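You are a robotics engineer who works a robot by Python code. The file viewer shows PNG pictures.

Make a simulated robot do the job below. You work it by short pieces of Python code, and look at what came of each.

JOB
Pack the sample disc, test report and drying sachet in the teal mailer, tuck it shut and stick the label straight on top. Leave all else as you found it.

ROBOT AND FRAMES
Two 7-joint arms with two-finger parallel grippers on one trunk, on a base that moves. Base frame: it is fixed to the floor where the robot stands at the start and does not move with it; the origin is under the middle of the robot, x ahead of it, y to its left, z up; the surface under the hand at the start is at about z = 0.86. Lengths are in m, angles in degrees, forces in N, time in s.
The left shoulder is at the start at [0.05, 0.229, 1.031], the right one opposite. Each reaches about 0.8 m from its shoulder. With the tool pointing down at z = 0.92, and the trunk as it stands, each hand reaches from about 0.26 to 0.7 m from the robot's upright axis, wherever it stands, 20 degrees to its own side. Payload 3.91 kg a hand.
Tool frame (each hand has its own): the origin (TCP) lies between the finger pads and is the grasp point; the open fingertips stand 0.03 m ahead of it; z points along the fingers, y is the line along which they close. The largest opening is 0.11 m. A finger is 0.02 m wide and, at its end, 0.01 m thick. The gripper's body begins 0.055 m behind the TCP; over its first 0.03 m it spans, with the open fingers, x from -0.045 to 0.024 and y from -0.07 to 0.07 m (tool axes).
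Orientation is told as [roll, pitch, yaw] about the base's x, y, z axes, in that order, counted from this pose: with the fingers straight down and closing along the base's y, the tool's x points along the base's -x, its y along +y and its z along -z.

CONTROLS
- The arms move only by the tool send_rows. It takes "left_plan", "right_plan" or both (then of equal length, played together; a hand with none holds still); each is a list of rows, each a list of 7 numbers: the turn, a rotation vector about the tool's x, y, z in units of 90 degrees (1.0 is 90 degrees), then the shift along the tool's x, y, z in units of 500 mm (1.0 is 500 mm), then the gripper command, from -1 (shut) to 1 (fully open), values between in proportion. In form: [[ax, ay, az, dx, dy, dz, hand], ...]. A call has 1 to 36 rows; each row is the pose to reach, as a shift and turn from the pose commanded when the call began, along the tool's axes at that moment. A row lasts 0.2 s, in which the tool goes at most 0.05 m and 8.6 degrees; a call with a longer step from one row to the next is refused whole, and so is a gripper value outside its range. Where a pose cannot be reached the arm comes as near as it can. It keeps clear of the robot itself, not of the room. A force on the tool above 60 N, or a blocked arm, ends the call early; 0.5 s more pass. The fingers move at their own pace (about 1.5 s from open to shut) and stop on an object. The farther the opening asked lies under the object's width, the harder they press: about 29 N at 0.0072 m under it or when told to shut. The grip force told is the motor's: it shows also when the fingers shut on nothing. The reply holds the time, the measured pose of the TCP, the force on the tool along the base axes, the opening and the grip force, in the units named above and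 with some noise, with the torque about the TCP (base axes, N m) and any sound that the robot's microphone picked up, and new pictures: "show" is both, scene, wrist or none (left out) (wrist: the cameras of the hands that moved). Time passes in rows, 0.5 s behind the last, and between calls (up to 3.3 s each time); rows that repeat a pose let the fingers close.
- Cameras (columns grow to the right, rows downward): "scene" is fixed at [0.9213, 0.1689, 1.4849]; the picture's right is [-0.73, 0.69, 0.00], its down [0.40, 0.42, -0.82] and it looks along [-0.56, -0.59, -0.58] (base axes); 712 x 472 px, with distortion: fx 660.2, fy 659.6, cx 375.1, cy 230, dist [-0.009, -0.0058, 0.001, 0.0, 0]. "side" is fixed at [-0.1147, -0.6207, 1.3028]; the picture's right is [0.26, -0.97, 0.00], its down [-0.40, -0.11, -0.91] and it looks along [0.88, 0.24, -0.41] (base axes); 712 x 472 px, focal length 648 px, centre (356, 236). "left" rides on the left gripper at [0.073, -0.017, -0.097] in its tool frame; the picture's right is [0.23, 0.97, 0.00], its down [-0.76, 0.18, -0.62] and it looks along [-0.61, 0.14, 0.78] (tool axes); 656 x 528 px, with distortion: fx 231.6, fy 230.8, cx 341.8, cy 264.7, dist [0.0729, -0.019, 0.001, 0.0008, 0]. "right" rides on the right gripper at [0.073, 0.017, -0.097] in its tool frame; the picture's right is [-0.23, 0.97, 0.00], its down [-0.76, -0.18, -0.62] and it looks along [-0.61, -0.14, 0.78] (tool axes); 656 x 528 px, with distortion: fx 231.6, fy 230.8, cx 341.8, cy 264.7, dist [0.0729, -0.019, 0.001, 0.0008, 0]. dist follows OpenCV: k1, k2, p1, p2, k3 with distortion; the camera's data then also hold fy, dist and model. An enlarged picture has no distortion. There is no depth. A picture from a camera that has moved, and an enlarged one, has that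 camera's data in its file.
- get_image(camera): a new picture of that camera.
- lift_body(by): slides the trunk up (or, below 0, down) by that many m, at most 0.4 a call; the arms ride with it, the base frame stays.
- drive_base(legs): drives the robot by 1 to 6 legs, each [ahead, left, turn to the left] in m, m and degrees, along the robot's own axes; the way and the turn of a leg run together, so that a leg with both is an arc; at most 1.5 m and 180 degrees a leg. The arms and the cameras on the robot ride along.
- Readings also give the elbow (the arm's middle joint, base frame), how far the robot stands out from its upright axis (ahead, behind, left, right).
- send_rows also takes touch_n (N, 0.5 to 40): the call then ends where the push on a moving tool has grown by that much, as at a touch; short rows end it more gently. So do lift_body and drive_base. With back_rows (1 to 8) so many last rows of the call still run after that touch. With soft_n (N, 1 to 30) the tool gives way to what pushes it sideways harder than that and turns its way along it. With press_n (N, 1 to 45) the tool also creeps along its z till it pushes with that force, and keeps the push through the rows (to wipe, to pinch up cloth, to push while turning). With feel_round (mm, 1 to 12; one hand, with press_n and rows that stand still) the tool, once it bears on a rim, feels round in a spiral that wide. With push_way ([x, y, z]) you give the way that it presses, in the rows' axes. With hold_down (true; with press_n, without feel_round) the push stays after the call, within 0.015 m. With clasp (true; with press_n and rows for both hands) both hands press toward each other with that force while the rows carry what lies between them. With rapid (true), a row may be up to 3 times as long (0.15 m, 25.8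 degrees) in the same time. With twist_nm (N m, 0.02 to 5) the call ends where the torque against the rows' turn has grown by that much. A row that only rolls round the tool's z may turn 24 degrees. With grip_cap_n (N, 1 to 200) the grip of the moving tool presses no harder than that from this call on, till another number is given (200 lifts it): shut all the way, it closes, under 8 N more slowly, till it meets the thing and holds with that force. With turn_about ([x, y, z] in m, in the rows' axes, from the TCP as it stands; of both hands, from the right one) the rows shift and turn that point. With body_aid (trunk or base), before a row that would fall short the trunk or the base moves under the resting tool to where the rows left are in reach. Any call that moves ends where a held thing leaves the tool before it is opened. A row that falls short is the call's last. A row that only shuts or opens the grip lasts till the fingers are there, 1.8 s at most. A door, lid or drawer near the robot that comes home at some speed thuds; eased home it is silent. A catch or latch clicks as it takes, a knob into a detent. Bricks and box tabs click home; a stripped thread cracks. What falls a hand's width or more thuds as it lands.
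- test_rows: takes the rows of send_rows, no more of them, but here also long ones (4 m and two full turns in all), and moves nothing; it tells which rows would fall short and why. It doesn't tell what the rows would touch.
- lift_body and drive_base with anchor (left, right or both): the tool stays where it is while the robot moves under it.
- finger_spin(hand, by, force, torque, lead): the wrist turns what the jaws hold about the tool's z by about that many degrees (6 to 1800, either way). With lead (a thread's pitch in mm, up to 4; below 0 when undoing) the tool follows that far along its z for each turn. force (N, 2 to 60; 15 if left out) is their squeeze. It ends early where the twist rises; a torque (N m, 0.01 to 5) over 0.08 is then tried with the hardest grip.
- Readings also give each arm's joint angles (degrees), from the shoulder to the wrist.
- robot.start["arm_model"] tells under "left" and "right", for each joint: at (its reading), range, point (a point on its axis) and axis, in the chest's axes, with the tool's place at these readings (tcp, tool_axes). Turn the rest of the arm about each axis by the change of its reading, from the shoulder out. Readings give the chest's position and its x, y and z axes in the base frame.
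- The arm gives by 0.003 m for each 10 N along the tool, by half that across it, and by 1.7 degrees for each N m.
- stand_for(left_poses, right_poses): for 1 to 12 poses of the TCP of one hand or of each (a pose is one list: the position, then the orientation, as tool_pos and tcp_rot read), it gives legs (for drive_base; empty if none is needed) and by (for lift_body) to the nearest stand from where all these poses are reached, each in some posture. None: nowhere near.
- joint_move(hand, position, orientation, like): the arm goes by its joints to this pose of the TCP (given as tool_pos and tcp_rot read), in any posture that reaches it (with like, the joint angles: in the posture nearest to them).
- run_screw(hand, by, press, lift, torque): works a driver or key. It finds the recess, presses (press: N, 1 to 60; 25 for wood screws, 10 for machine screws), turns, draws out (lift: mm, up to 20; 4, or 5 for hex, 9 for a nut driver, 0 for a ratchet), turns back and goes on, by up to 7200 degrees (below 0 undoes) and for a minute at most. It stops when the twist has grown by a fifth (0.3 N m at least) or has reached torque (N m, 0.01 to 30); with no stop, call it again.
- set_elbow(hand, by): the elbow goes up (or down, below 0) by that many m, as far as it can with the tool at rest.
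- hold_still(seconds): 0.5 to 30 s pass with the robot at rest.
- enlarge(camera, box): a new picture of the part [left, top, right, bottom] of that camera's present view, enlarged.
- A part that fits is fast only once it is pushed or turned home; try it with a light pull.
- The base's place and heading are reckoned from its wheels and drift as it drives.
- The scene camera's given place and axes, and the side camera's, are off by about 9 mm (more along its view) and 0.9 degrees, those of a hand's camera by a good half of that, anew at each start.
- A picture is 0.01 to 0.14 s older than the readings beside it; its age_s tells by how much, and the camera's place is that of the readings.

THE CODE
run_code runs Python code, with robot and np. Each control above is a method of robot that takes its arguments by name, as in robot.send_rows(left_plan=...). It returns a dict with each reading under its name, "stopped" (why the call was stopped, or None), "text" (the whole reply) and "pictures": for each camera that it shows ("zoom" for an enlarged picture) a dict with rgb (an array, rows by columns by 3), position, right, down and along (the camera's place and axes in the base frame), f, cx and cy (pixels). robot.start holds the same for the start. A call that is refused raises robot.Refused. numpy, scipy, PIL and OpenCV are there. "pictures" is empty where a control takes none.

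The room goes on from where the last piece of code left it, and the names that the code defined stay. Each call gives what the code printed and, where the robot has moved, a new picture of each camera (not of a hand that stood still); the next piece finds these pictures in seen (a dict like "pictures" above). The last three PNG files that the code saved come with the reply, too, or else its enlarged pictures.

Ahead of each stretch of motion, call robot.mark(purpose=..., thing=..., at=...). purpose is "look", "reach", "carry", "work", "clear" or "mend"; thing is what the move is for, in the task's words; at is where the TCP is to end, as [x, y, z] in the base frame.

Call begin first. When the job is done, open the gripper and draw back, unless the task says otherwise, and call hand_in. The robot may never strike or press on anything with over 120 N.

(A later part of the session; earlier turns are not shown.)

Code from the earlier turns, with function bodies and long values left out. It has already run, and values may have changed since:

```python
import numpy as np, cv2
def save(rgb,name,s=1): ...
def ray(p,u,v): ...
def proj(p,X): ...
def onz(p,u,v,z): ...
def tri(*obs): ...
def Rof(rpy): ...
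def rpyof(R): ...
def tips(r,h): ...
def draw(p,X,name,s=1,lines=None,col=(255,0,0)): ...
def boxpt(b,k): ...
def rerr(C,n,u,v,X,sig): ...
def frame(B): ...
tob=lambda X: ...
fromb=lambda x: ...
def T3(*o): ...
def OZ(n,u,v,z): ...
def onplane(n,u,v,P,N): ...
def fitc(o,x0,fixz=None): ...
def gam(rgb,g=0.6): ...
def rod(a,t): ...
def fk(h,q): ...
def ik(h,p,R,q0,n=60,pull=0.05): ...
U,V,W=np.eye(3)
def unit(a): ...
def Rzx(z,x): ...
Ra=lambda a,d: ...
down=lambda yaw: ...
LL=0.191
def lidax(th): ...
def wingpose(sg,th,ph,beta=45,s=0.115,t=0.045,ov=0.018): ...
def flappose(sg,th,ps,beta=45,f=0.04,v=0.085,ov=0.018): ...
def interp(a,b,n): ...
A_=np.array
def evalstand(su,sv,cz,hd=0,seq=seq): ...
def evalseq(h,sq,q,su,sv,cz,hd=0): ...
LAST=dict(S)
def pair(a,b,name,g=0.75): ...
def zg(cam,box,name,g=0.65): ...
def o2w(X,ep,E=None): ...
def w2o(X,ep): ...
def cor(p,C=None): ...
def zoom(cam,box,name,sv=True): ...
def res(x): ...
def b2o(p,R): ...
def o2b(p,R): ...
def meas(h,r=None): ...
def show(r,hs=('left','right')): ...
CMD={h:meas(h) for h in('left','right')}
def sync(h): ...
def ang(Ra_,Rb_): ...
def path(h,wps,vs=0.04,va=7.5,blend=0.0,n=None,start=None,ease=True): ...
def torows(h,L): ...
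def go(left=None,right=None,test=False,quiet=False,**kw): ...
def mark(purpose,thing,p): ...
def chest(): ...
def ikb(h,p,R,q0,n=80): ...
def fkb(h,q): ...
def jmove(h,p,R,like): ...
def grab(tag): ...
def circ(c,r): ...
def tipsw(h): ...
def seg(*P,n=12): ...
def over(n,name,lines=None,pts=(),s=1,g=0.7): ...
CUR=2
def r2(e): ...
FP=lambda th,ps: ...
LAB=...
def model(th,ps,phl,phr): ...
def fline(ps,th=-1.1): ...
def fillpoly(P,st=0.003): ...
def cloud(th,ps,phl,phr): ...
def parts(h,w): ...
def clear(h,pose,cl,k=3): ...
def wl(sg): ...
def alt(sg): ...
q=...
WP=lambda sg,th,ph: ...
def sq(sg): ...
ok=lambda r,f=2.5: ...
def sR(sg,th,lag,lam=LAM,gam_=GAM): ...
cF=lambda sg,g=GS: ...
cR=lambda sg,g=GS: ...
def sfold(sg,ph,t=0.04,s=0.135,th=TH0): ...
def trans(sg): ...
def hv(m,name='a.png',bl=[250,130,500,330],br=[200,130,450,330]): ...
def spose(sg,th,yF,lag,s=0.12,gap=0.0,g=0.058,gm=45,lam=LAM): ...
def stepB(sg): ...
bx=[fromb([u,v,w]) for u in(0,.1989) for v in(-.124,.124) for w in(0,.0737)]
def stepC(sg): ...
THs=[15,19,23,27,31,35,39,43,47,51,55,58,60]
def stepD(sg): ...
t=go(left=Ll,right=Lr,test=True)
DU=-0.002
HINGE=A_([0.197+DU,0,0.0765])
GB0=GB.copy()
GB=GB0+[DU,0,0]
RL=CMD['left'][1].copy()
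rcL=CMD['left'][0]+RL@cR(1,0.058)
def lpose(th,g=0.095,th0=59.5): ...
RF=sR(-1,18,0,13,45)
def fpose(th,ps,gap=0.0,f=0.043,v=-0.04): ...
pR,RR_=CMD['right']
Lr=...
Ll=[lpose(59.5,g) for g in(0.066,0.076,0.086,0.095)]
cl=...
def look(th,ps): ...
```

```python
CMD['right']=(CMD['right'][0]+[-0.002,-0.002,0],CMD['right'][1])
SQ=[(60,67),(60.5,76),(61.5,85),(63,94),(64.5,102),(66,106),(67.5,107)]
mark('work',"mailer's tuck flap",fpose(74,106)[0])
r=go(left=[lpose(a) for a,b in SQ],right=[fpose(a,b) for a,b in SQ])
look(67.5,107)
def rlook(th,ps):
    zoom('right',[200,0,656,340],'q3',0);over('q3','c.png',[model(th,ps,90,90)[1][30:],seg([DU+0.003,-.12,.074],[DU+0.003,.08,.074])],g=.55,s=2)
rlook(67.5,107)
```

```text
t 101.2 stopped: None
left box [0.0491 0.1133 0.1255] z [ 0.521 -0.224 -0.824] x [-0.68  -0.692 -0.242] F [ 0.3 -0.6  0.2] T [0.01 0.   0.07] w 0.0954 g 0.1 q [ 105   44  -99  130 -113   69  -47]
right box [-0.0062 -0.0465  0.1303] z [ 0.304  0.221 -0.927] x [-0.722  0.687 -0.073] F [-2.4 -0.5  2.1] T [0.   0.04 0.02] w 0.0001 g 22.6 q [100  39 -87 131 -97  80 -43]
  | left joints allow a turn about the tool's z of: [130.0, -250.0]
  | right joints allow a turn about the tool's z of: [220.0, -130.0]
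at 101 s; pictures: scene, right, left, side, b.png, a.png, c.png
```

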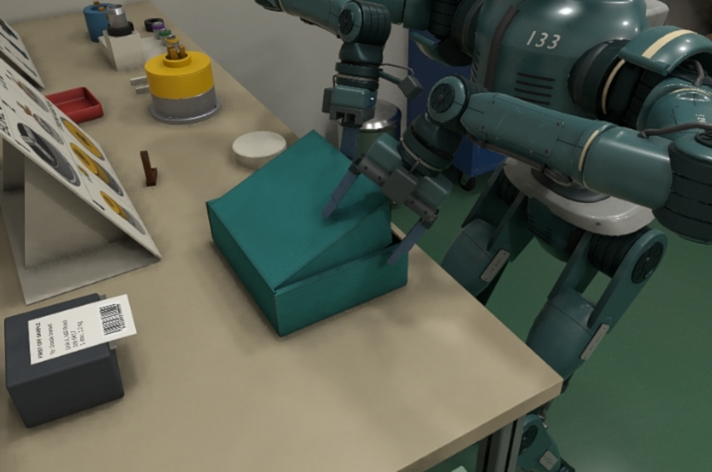

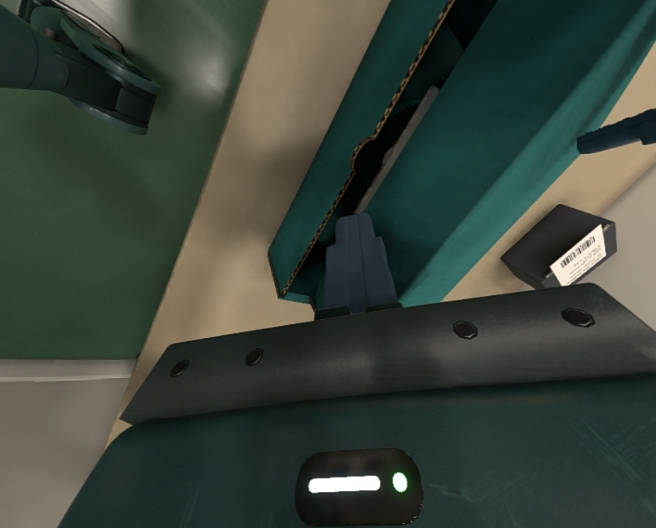

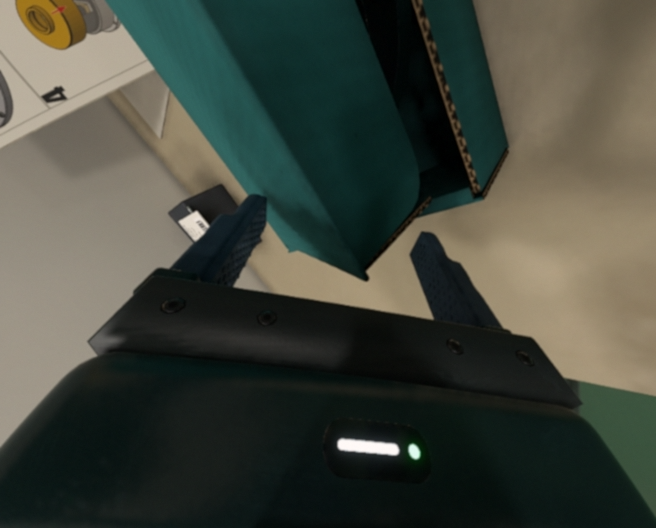

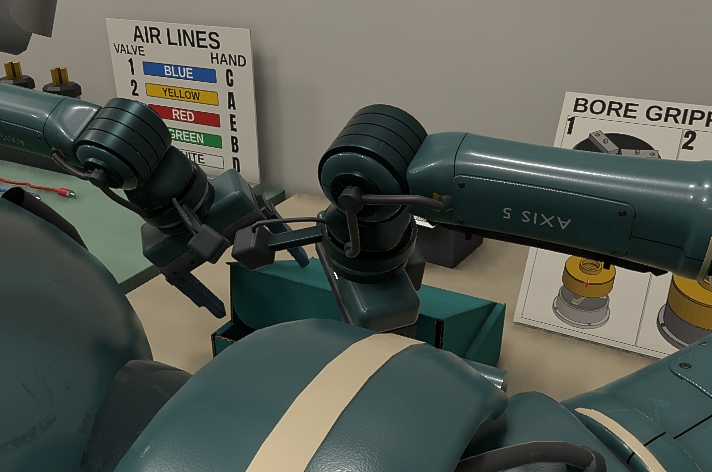

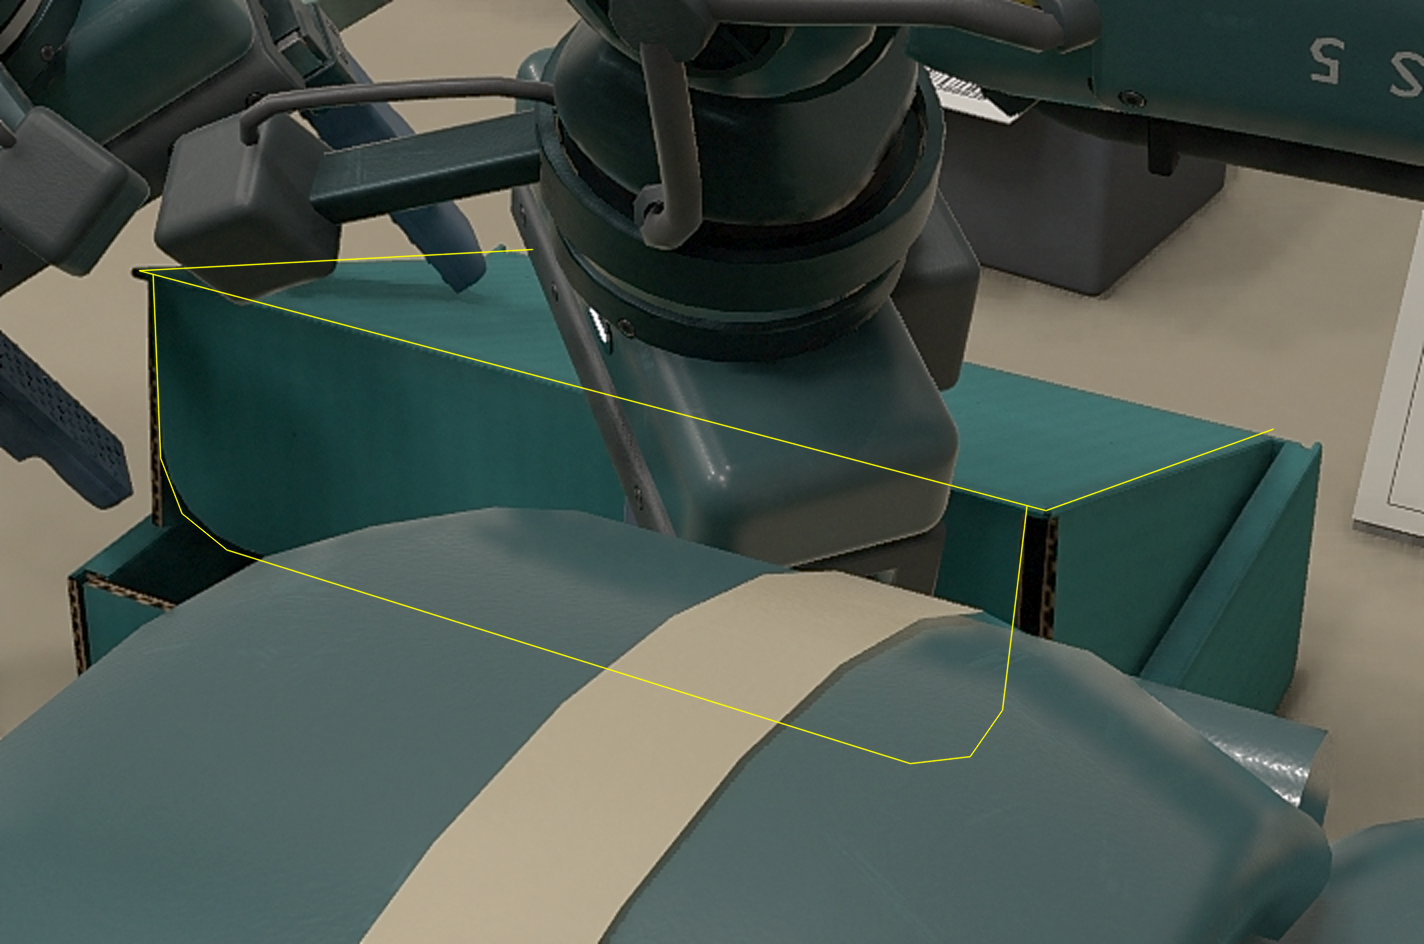

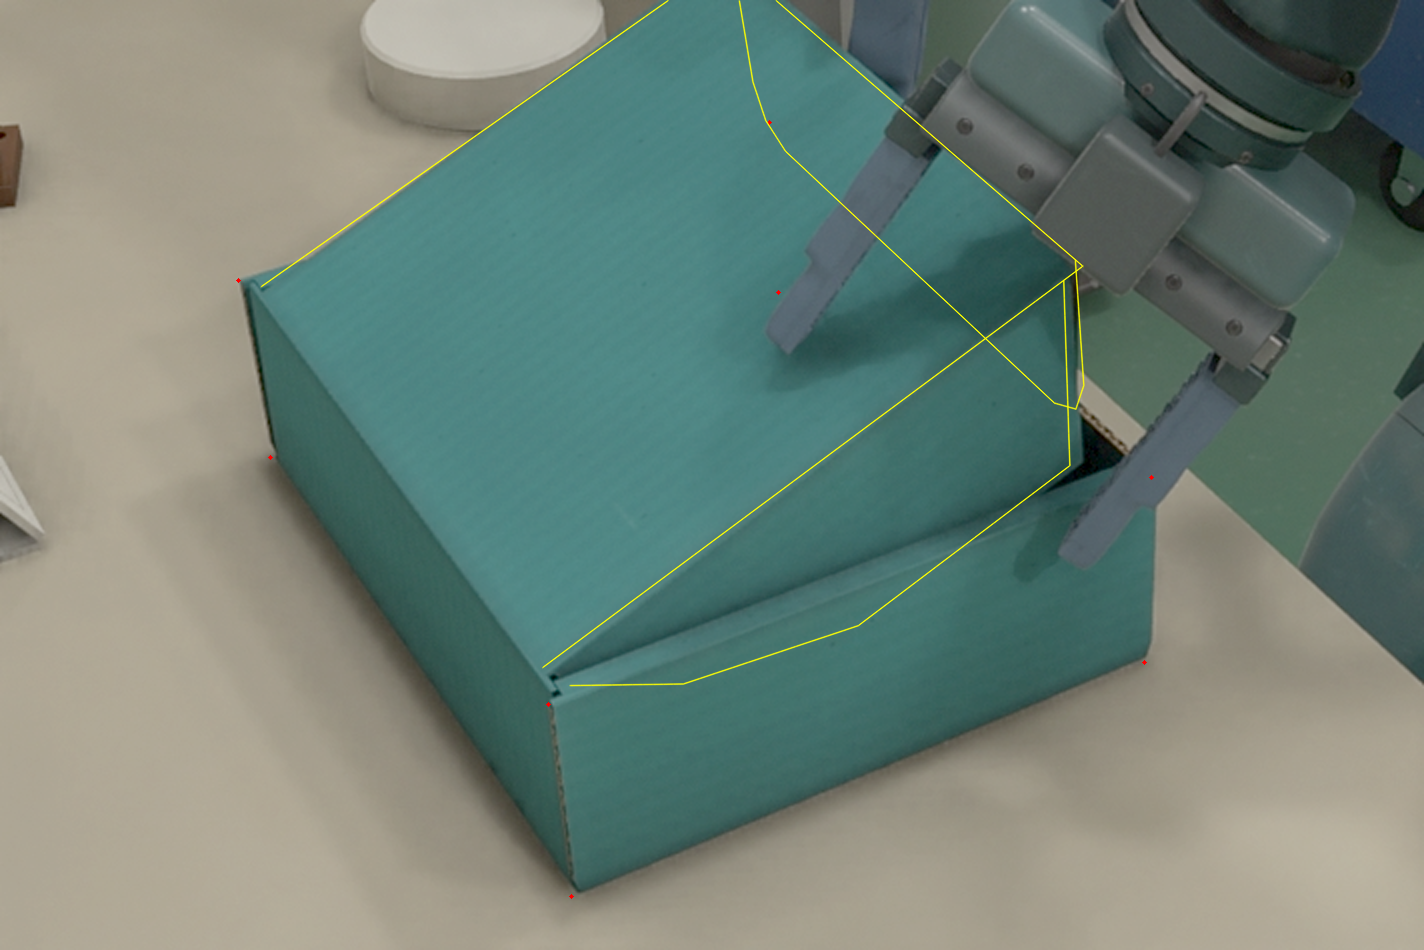

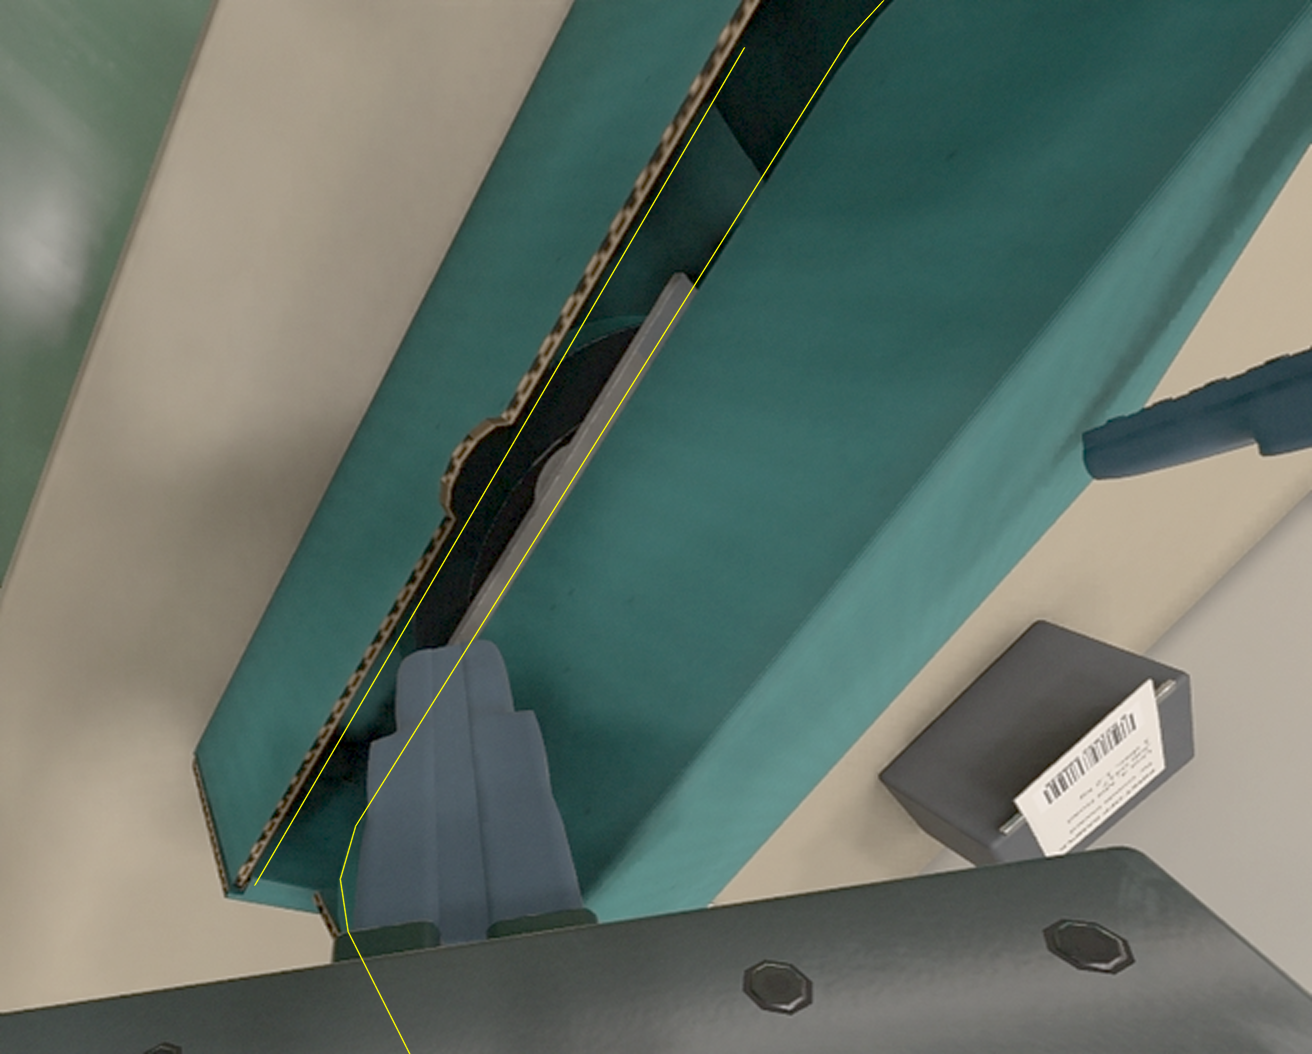

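```python
SQ=[(69.5,106.5),(72,105.5),(74,104.5)]
mark('work',"mailer's lid",lpose(90)[0])
a=fpose(74,104.5)
Lr=[fpose(*s) for s in SQ]+[a]+path('right',[(a[0]+[-0.018,0,0.001],RF,0.0,2),([-0.025,-0.085,0.16],RF,0.0)],vs=0.02,blend=1,start=a)
Ll=[lpose(t_) for t_ in(69.5,72,74.5,76,77.5,79,81,83,85,86)]
r=go(left=Ll,right=Lr)
look(86,92)
```

```text
t 103.7 stopped: None
left box [0.0421 0.1123 0.089 ] z [ 0.525 -0.228 -0.82 ] x [-0.679 -0.694 -0.242] F [0.2 1.3 3. ] T [-0.12 -0.12  0.05] w 0.0955 g 0.3 q [ 101   44 -103  133 -121   68  -42]
right box [-0.024  -0.0813  0.1623] z [ 0.304  0.221 -0.927] x [-0.722  0.687 -0.073] F [-0.   0.1 -0.8] T [0.01 0.   0.02] w 0.0001 g 22.3 q [103  47 -82 135 -90  83 -46]
  | left joints allow a turn about the tool's z of: [160.0, -260.0]
  | right joints allow a turn about the tool's z of: [210.0, -120.0]
at 104 s; pictures: scene, right, left, side, b.png, a.png
```

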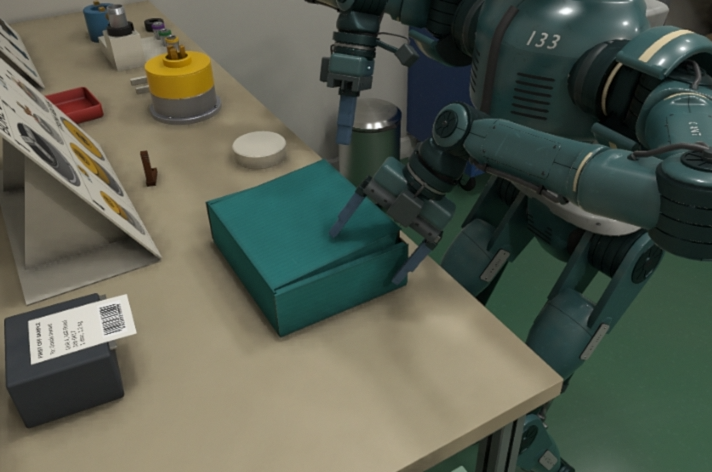

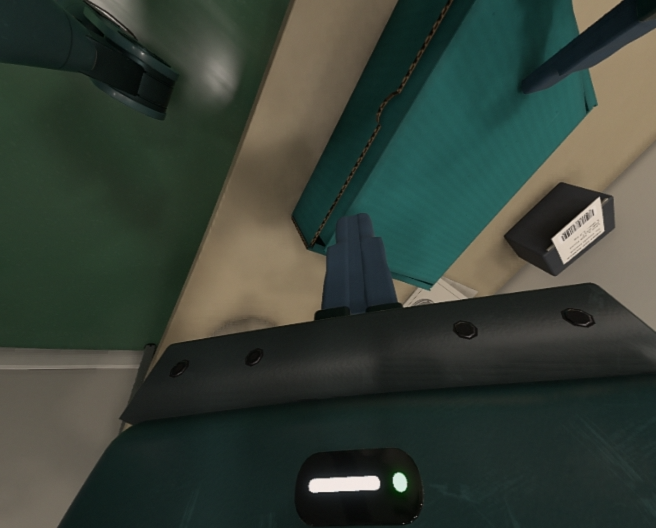

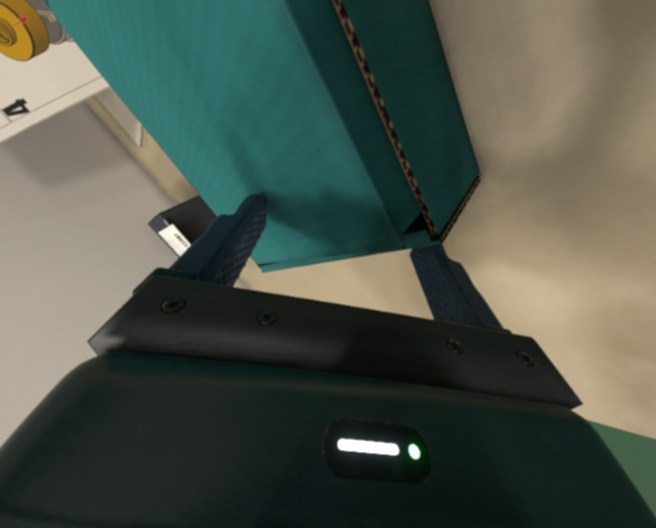

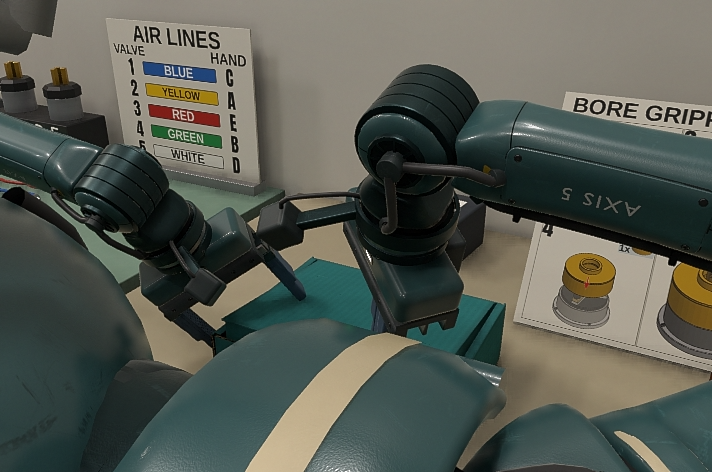

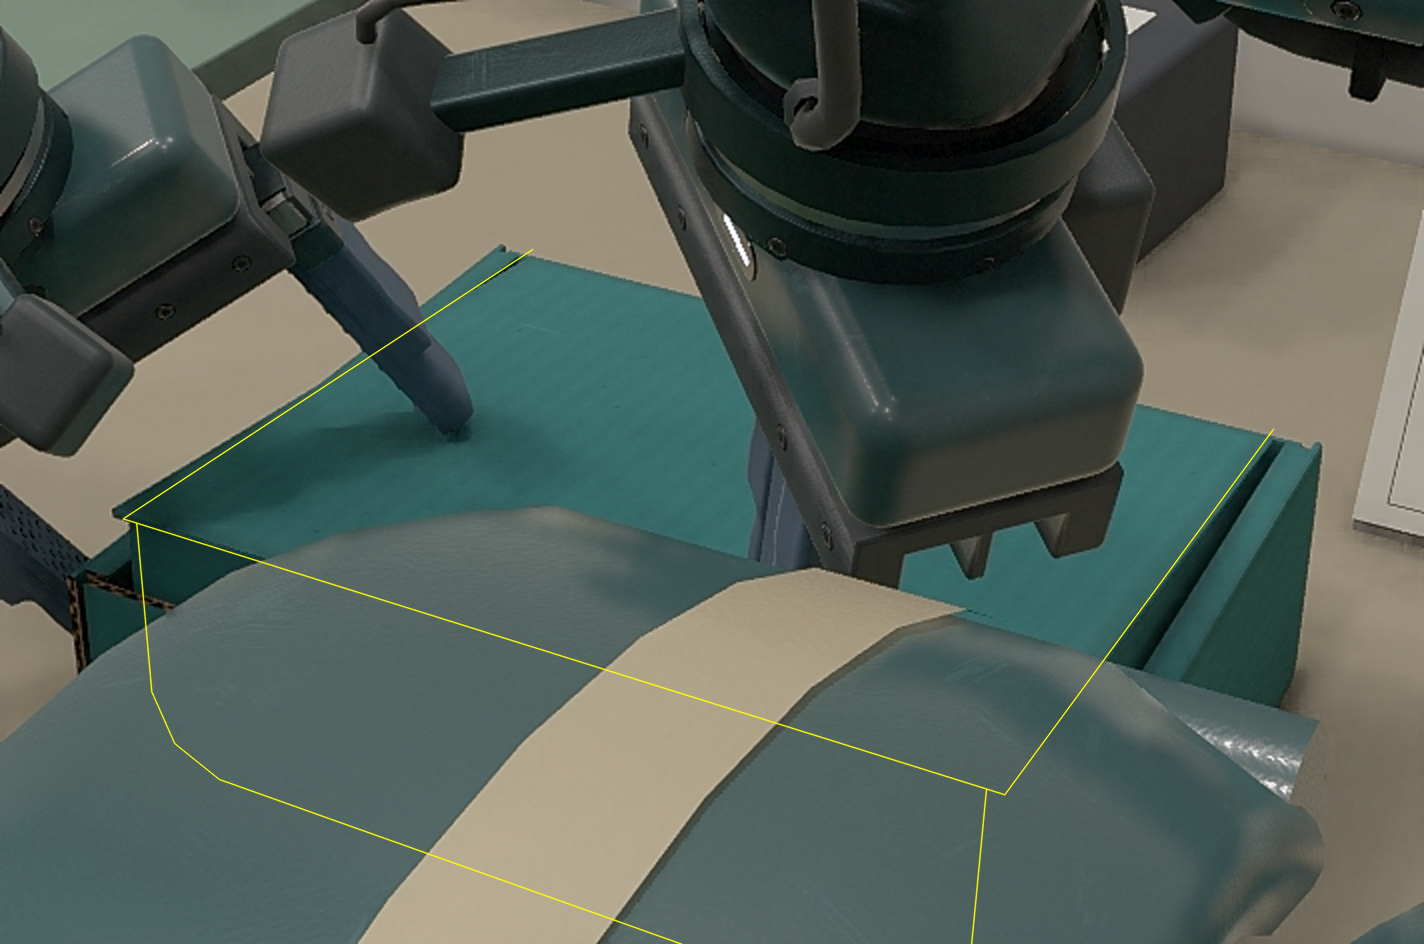

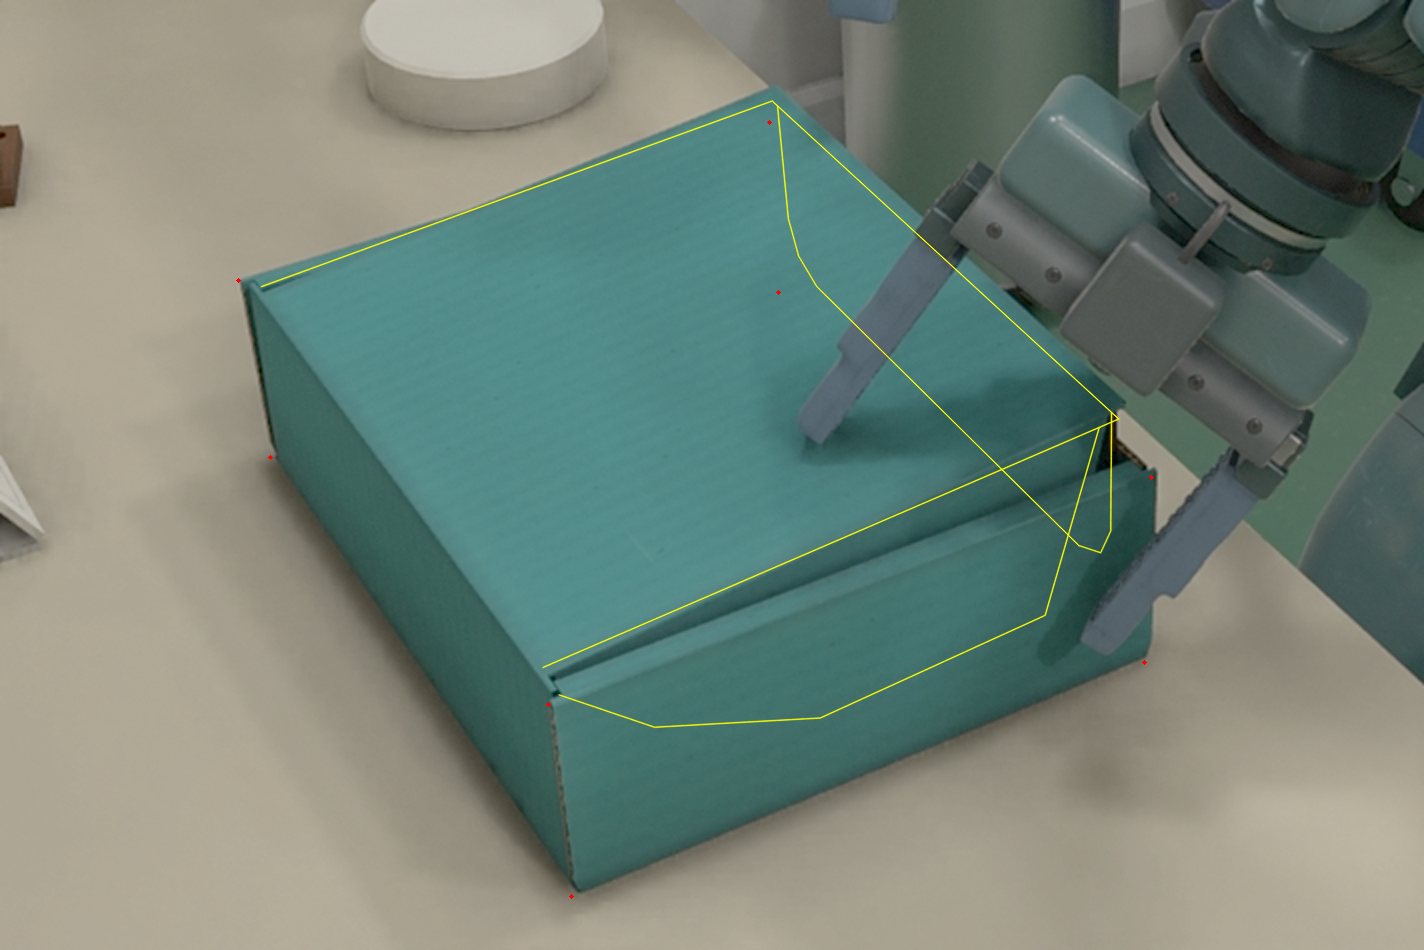

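```python
r=go(left=[lpose(t_) for t_ in np.arange(87,94.6,0.75)],touch_n=7)
zoom('scene',[190,140,430,350],'r5',0);over('r5','a.png',None,bx,g=.55,s=2)
a=zoom('right',[270,0,620,310],'q3',0);b=zoom('left',[200,0,520,310],'q2',0);pair(a,b,'b.png',0.55)
```

```text
t 106.0 stopped: None
left box [0.0403 0.1131 0.0729] z [ 0.528 -0.232 -0.817] x [-0.678 -0.695 -0.24 ] F [-2.3  2.1  8.4] T [-0.4  -0.25 -0.06] w 0.0956 g 1.2 q [  99   44 -104  133 -125   67  -41]
  | left joints allow a turn about the tool's z of: [160.0, -270.0]
at 106 s; pictures: scene, left, side, a.png, b.png
```

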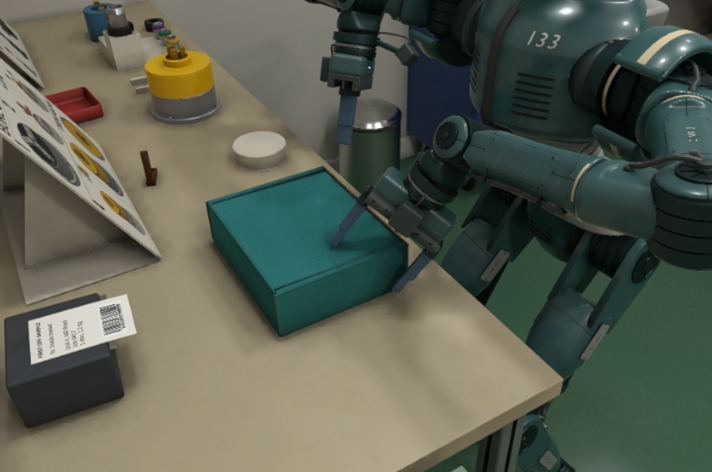

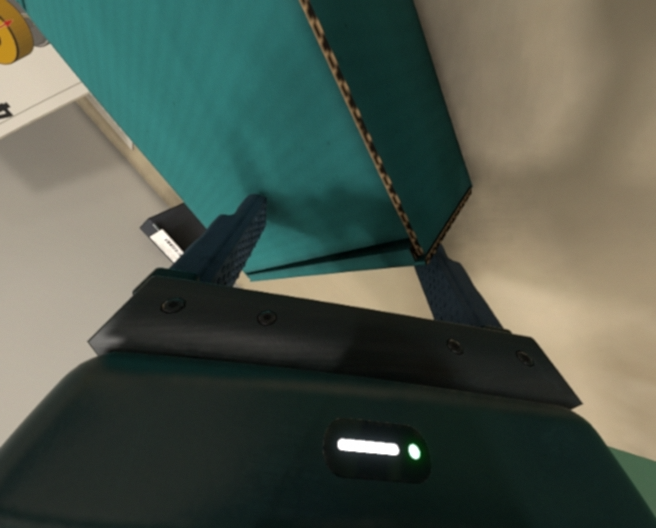

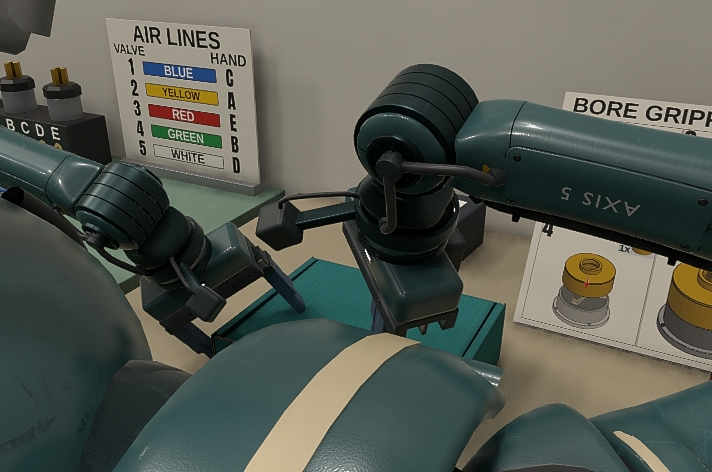

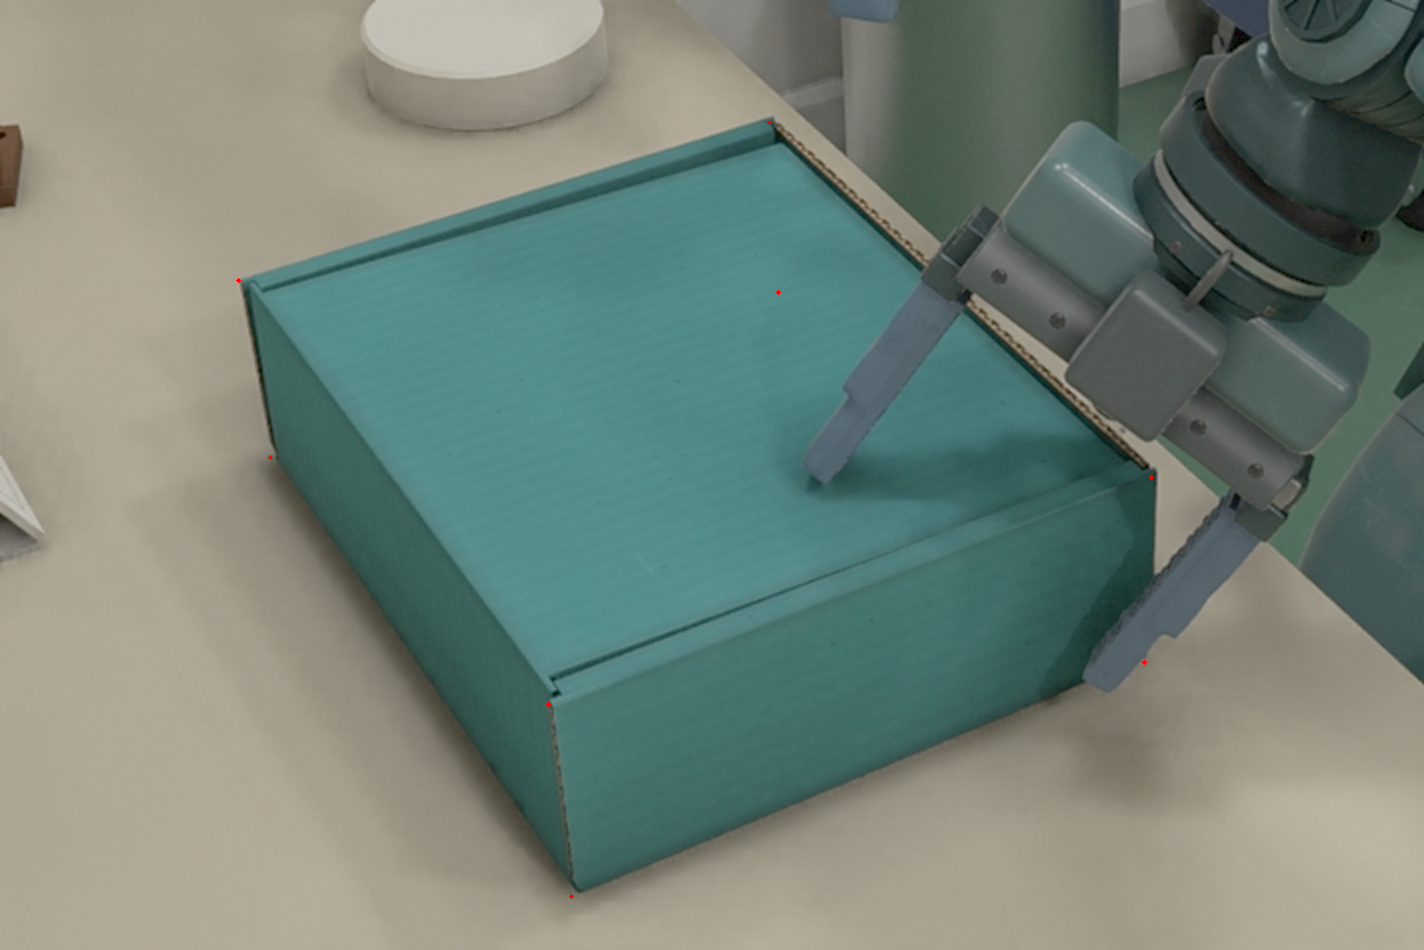

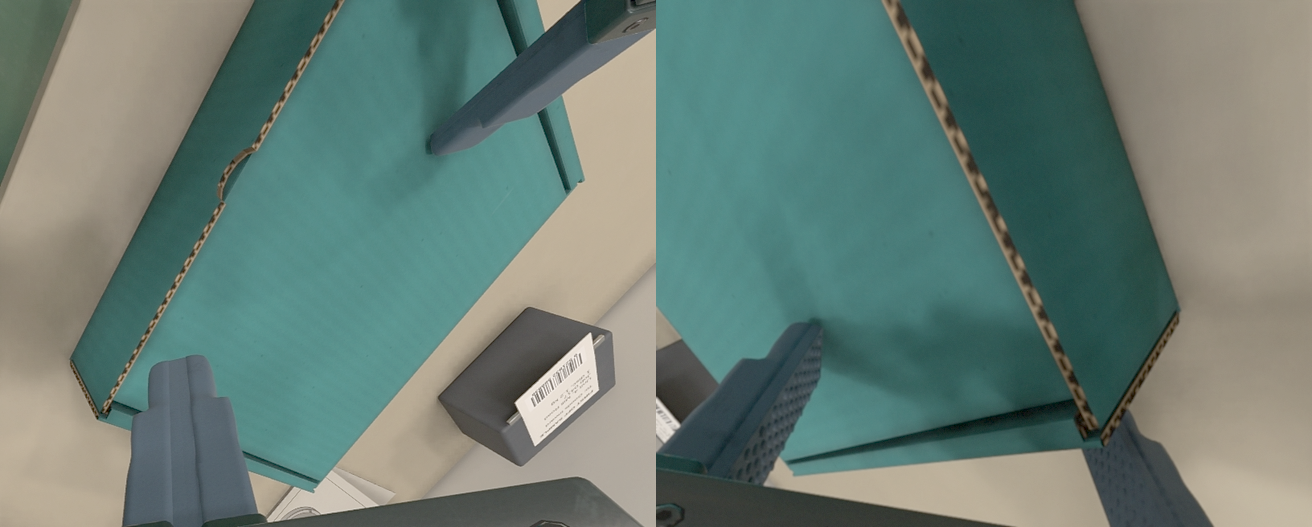

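```python
la=unit((LAB[2]+LAB[3]-LAB[0]-LAB[1])*[1,1,0]);lb=np.cross(W,la);lyaw=np.degrees(np.arctan2(la[1],la[0]));ln=(LAB[0]+LAB[1])/2;LC=LAB.mean(0)
print(lyaw,ln,LC)
zg_=Ra(W,-38)@Ra(V,2)@U;Rg=Rzx(zg_,np.cross(W,zg_))
tipg=ln+0.014*la+0.014*lb;tipg[2]=0.0705;pgl=tipg-0.03*zg_
Rmid=Rzx([0.75,-0.42,-0.5],W)
p0,Rc0=CMD['left']
LA=path('left',[(p0+[0,0.004,0.04],Rc0,0.095,1.6),([0.12,0.22,0.17],Rmid,0.04),([0.255,0.175,0.105],Rg,0.026),(pgl-0.05*zg_,Rg,0.026,1.5)],vs=0.04,va=8.2,blend=1.5)
Mrot=Ra(V,7)@Ra(W,-lyaw);Rpl=Mrot@Rg;tipp=A_([0.048,0.014,0.088]);ppl=tipp-0.03*Rpl[:,2]
rest=[(pgl,Rg,0.0),(pgl+[0,0,0.06],Rg,0.0),(A_([0.2,0.08,0.135]),Rg,0),(ppl+[0,0,0.03],Rpl,0),(ppl,Rpl,0),(ppl-0.025*Rpl[:,2],Rpl,0.01)]
print(len(LA));go(left=LA+rest,test=True)
q=A_(LAST['left_joint angles']);cl=cloud(90,90,90,90)
for l in LA+rest: q,e_,elb=ikb('left',l[0],l[1],q,40);print(l[0],np.round(q),round(e_,3),np.round(elb,2),clear('left',l,cl,1))
```

```text
-6.264102561272407 [0.3576 0.0604 0.0709] [0.4145 0.0541 0.0709]
32
Traceback (most recent call last):
  File "code64", line 10, in <module>
    print(len(LA));go(left=LA+rest,test=True)
                   ~~^^^^^^^^^^^^^^^^^^^^^^^^
  File "code21", line 44, in go
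    r=robot.test_rows(**args);print(n,r['text']);return r
Refused: the rows must be a list of 1 to 36 entries
at 106 s; pictures: none, as the robot has not moved
```

```python
go(left=LA[1::2]+rest,test=True)
q=A_(LAST['left_joint angles']);cl=cloud(90,90,90,90);print(tob(o2w(LAST['left_elbow'],CUR)))
for l in LA+rest: q,e_,elb=ikb('left',l[0],l[1],q,40);print(l[0],np.round(q),round(e_,3),np.round(elb,2),clear('left',l,cl,1))
```

```text
22 left hand would fall short: row 13, 14, 15, 16, 17, 18, 19, 20, 21, 22 (row 13: joint 5 at its end (1 is at the shoulder); short by 0.007 m and 91.0 degrees; another posture of the arm reaches the last pose; with body_aid the robot looks for a place from which the rows are in reach)
[-0.0941  0.4489  0.2818]
[0.0407 0.1143 0.0784] [  90.   45.  -94.  132. -124.   73.  -47.] 0.0 [-0.1   0.45  0.25] [(-1.8, 'tip-', 'lid')]
[0.0409 0.1167 0.0996] [  93.   46.  -92.  132. -120.   74.  -48.] 0.0 [-0.1   0.46  0.26] [(11.9, 'tip+', 'box')]
[0.0441 0.1218 0.1126] [  94.   48.  -90.  132. -117.   73.  -46.] 0.0 [-0.11  0.46  0.27] [(12.2, 'tip+', 'box')]
[0.0496 0.129  0.1171] [  91.   50.  -87.  132. -116.   71.  -42.] 0.0 [-0.12  0.48  0.26] [(13.0, 'tip+', 'box')]
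[0.0552 0.1363 0.1213] [  89.   53.  -84.  131. -116.   69.  -38.] 0.0 [-0.13  0.48  0.25] [(11.3, 'tip+', 'box')]
[0.0608 0.1435 0.1255] [  87.   55.  -82.  131. -115.   67.  -34.] 0.0 [-0.14  0.49  0.24] [(11.7, 'tip+', 'box')]
[0.0664 0.1507 0.1297] [  84.   58.  -79.  131. -115.   64.  -29.] 0.0 [-0.15  0.5   0.24] [(13.9, 'tip+', 'box')]
[0.072  0.1579 0.1339] [  82.   59.  -77.  130. -114.   62.  -24.] 0.0 [-0.16  0.51  0.23] [(18.2, 'tip+', 'box')]
[0.0776 0.1652 0.1381] [  80.   61.  -74.  130. -114.   60.  -18.] 0.0 [-0.16  0.51  0.23] [(25.3, 'tip+', 'box')]
[0.0831 0.1724 0.1423] [  77.   63.  -72.  129. -114.   58.  -13.] 0.0 [-0.17  0.52  0.22] [(33.8, 'tip+', 'box')]
[0.0887 0.1796 0.1465] [  75.   64.  -69.  129. -115.   56.   -7.] 0.0 [-0.18  0.52  0.22] [(42.6, 'tip+', 'box')]
[0.0943 0.1868 0.1507] [  73.   65.  -67.  129. -116.   54.   -0.] 0.0 [-0.19  0.52  0.22] [(51.0, 'tip+', 'box')]
[0.0999 0.1941 0.1549] [  71.   66.  -65.  128. -117.   52.    7.] 0.0 [-0.19  0.52  0.21] [(59.3, 'tip+', 'box')]
[0.1055 0.2013 0.1591] [  69.   67.  -63.  128. -118.   51.   14.] 0.0 [-0.2   0.53  0.21] [(68.2, 'tip+', 'box')]
[0.1111 0.2085 0.1633] [  66.   68.  -60.  128. -120.   50.   22.] 0.0 [-0.2   0.53  0.21] [(77.6, 'tip+', 'box')]
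[0.1168 0.2156 0.1674] [  64.   68.  -58.  127. -121.   49.   29.] 0.0 [-0.21  0.53  0.2 ] [(87.5, 'tip+', 'box')]
[0.1251 0.2179 0.1673] [  62.   67.  -56.  126. -122.   48.   35.] 0.0 [-0.21  0.53  0.2 ] [(91.1, 'tip+', 'box')]
[0.1366 0.2145 0.162 ] [  59.   66.  -54.  123. -121.   44.   39.] 0.0 [-0.2   0.52  0.19] [(87.4, 'tip+', 'box')]
[0.1484 0.2105 0.1563] [  56.   64.  -52.  120. -119.   41.   42.] 0.0 [-0.2   0.52  0.18] [(83.7, 'tip+', 'box')]
[0.1601 0.2066 0.1507] [  53.   61.  -50.  117. -117.   38.   45.] 0.0 [-0.19  0.51  0.16] [(80.6, 'tip+', 'box')]
[0.1719 0.2027 0.145 ] [  50.   59.  -48.  113. -116.   35.   48.] 0.0 [-0.19  0.51  0.15] [(77.1, 'tip+', 'box')]
[0.1837 0.1988 0.1393] [  48.   56.  -47.  110. -114.   32.   50.] 0.0 [-0.18  0.5   0.14] [(72.9, 'tip+', 'box')]
[0.1955 0.1948 0.1337] [  46.   54.  -45.  107. -112.   29.   53.] 0.0 [-0.18  0.49  0.13] [(68.3, 'tip-', 'box')]
[0.2073 0.1909 0.128 ] [  44.   51.  -44.  104. -110.   26.   55.] 0.0 [-0.18  0.48  0.11] [(64.6, 'tip-', 'box')]
[0.219  0.187  0.1223] [  43.   48.  -44.  101. -108.   23.   57.] 0.0 [-0.17  0.47  0.1 ] [(64.1, 'tip-', 'box')]
[0.2308 0.1831 0.1167] [  42.   46.  -43.   98. -105.   19.   60.] 0.0 [-0.17  0.46  0.09] [(65.3, 'tip-', 'box')]
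[0.2426 0.1791 0.111 ] [  42.   43.  -44.   94. -102.   16.   62.] 0.0 [-0.16  0.45  0.09] [(60.5, 'gbox', 'box')]
[0.2553 0.1731 0.1046] [ 43.  41. -46.  91. -98.  12.  63.] 0.0 [-0.15  0.44  0.08] [(50.3, 'gbox', 'box')]
[0.2713 0.1593 0.0956] [ 47.  39. -52.  86. -92.   7.  60.] 0.0 [-0.14  0.43  0.09] [(34.2, 'gbox', 'box')]
[0.2886 0.1426 0.0856] [ 50.  35. -56.  80. -79.   6.  47.] 0.0 [-0.12  0.41  0.09] [(26.1, 'gbox', 'box')]
[0.3043 0.1275 0.0766] [ 50.  30. -54.  75. -72.   7.  36.] 0.0 [-0.11  0.39  0.08] [(23.8, 'gbox', 'box')]
[0.3101 0.122  0.0733] [ 50.  28. -53.  72. -68.   8.  31.] 0.0 [-0.1   0.38  0.08] [(23.0, 'gbox', 'box')]
[0.3494 0.0912 0.0715] [ 53.  17. -48.  57. -62.  13.  17.] 0.0 [-0.08  0.32  0.08] [(28.0, 'wrist', 'box')]
[0.3494 0.0912 0.1315] [ 66.  24. -67.  64. -63.   5.  38.] 0.0 [-0.06  0.36  0.14] [(35.9, 'wrist', 'box')]
[0.2   0.08  0.135] [ 73.  44. -89. 107. -25. -25.  12.] 0.0 [-0.1   0.45  0.18] [(2.0, 'body', 'lid')]
[0.0228 0.0298 0.1221] [ 51.  38. -81. 140. -17. -66. -14.] 0.0 [-0.13  0.43  0.1 ] [(17.5, 'body', 'box')]
[0.0228 0.0298 0.0921] [ 37.  37. -73. 137. -22. -59. -20.] 0.0 [-0.17  0.42  0.05] [(-0.7, 'fin-', 'lid')]
[0.0018 0.0429 0.0956] [ 28.  39. -67. 142. -23. -58. -26.] 0.0 [-0.2   0.43  0.03] [(-2.2, 'fin-', 'lid')]
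at 106 s; pictures: scene, side
```

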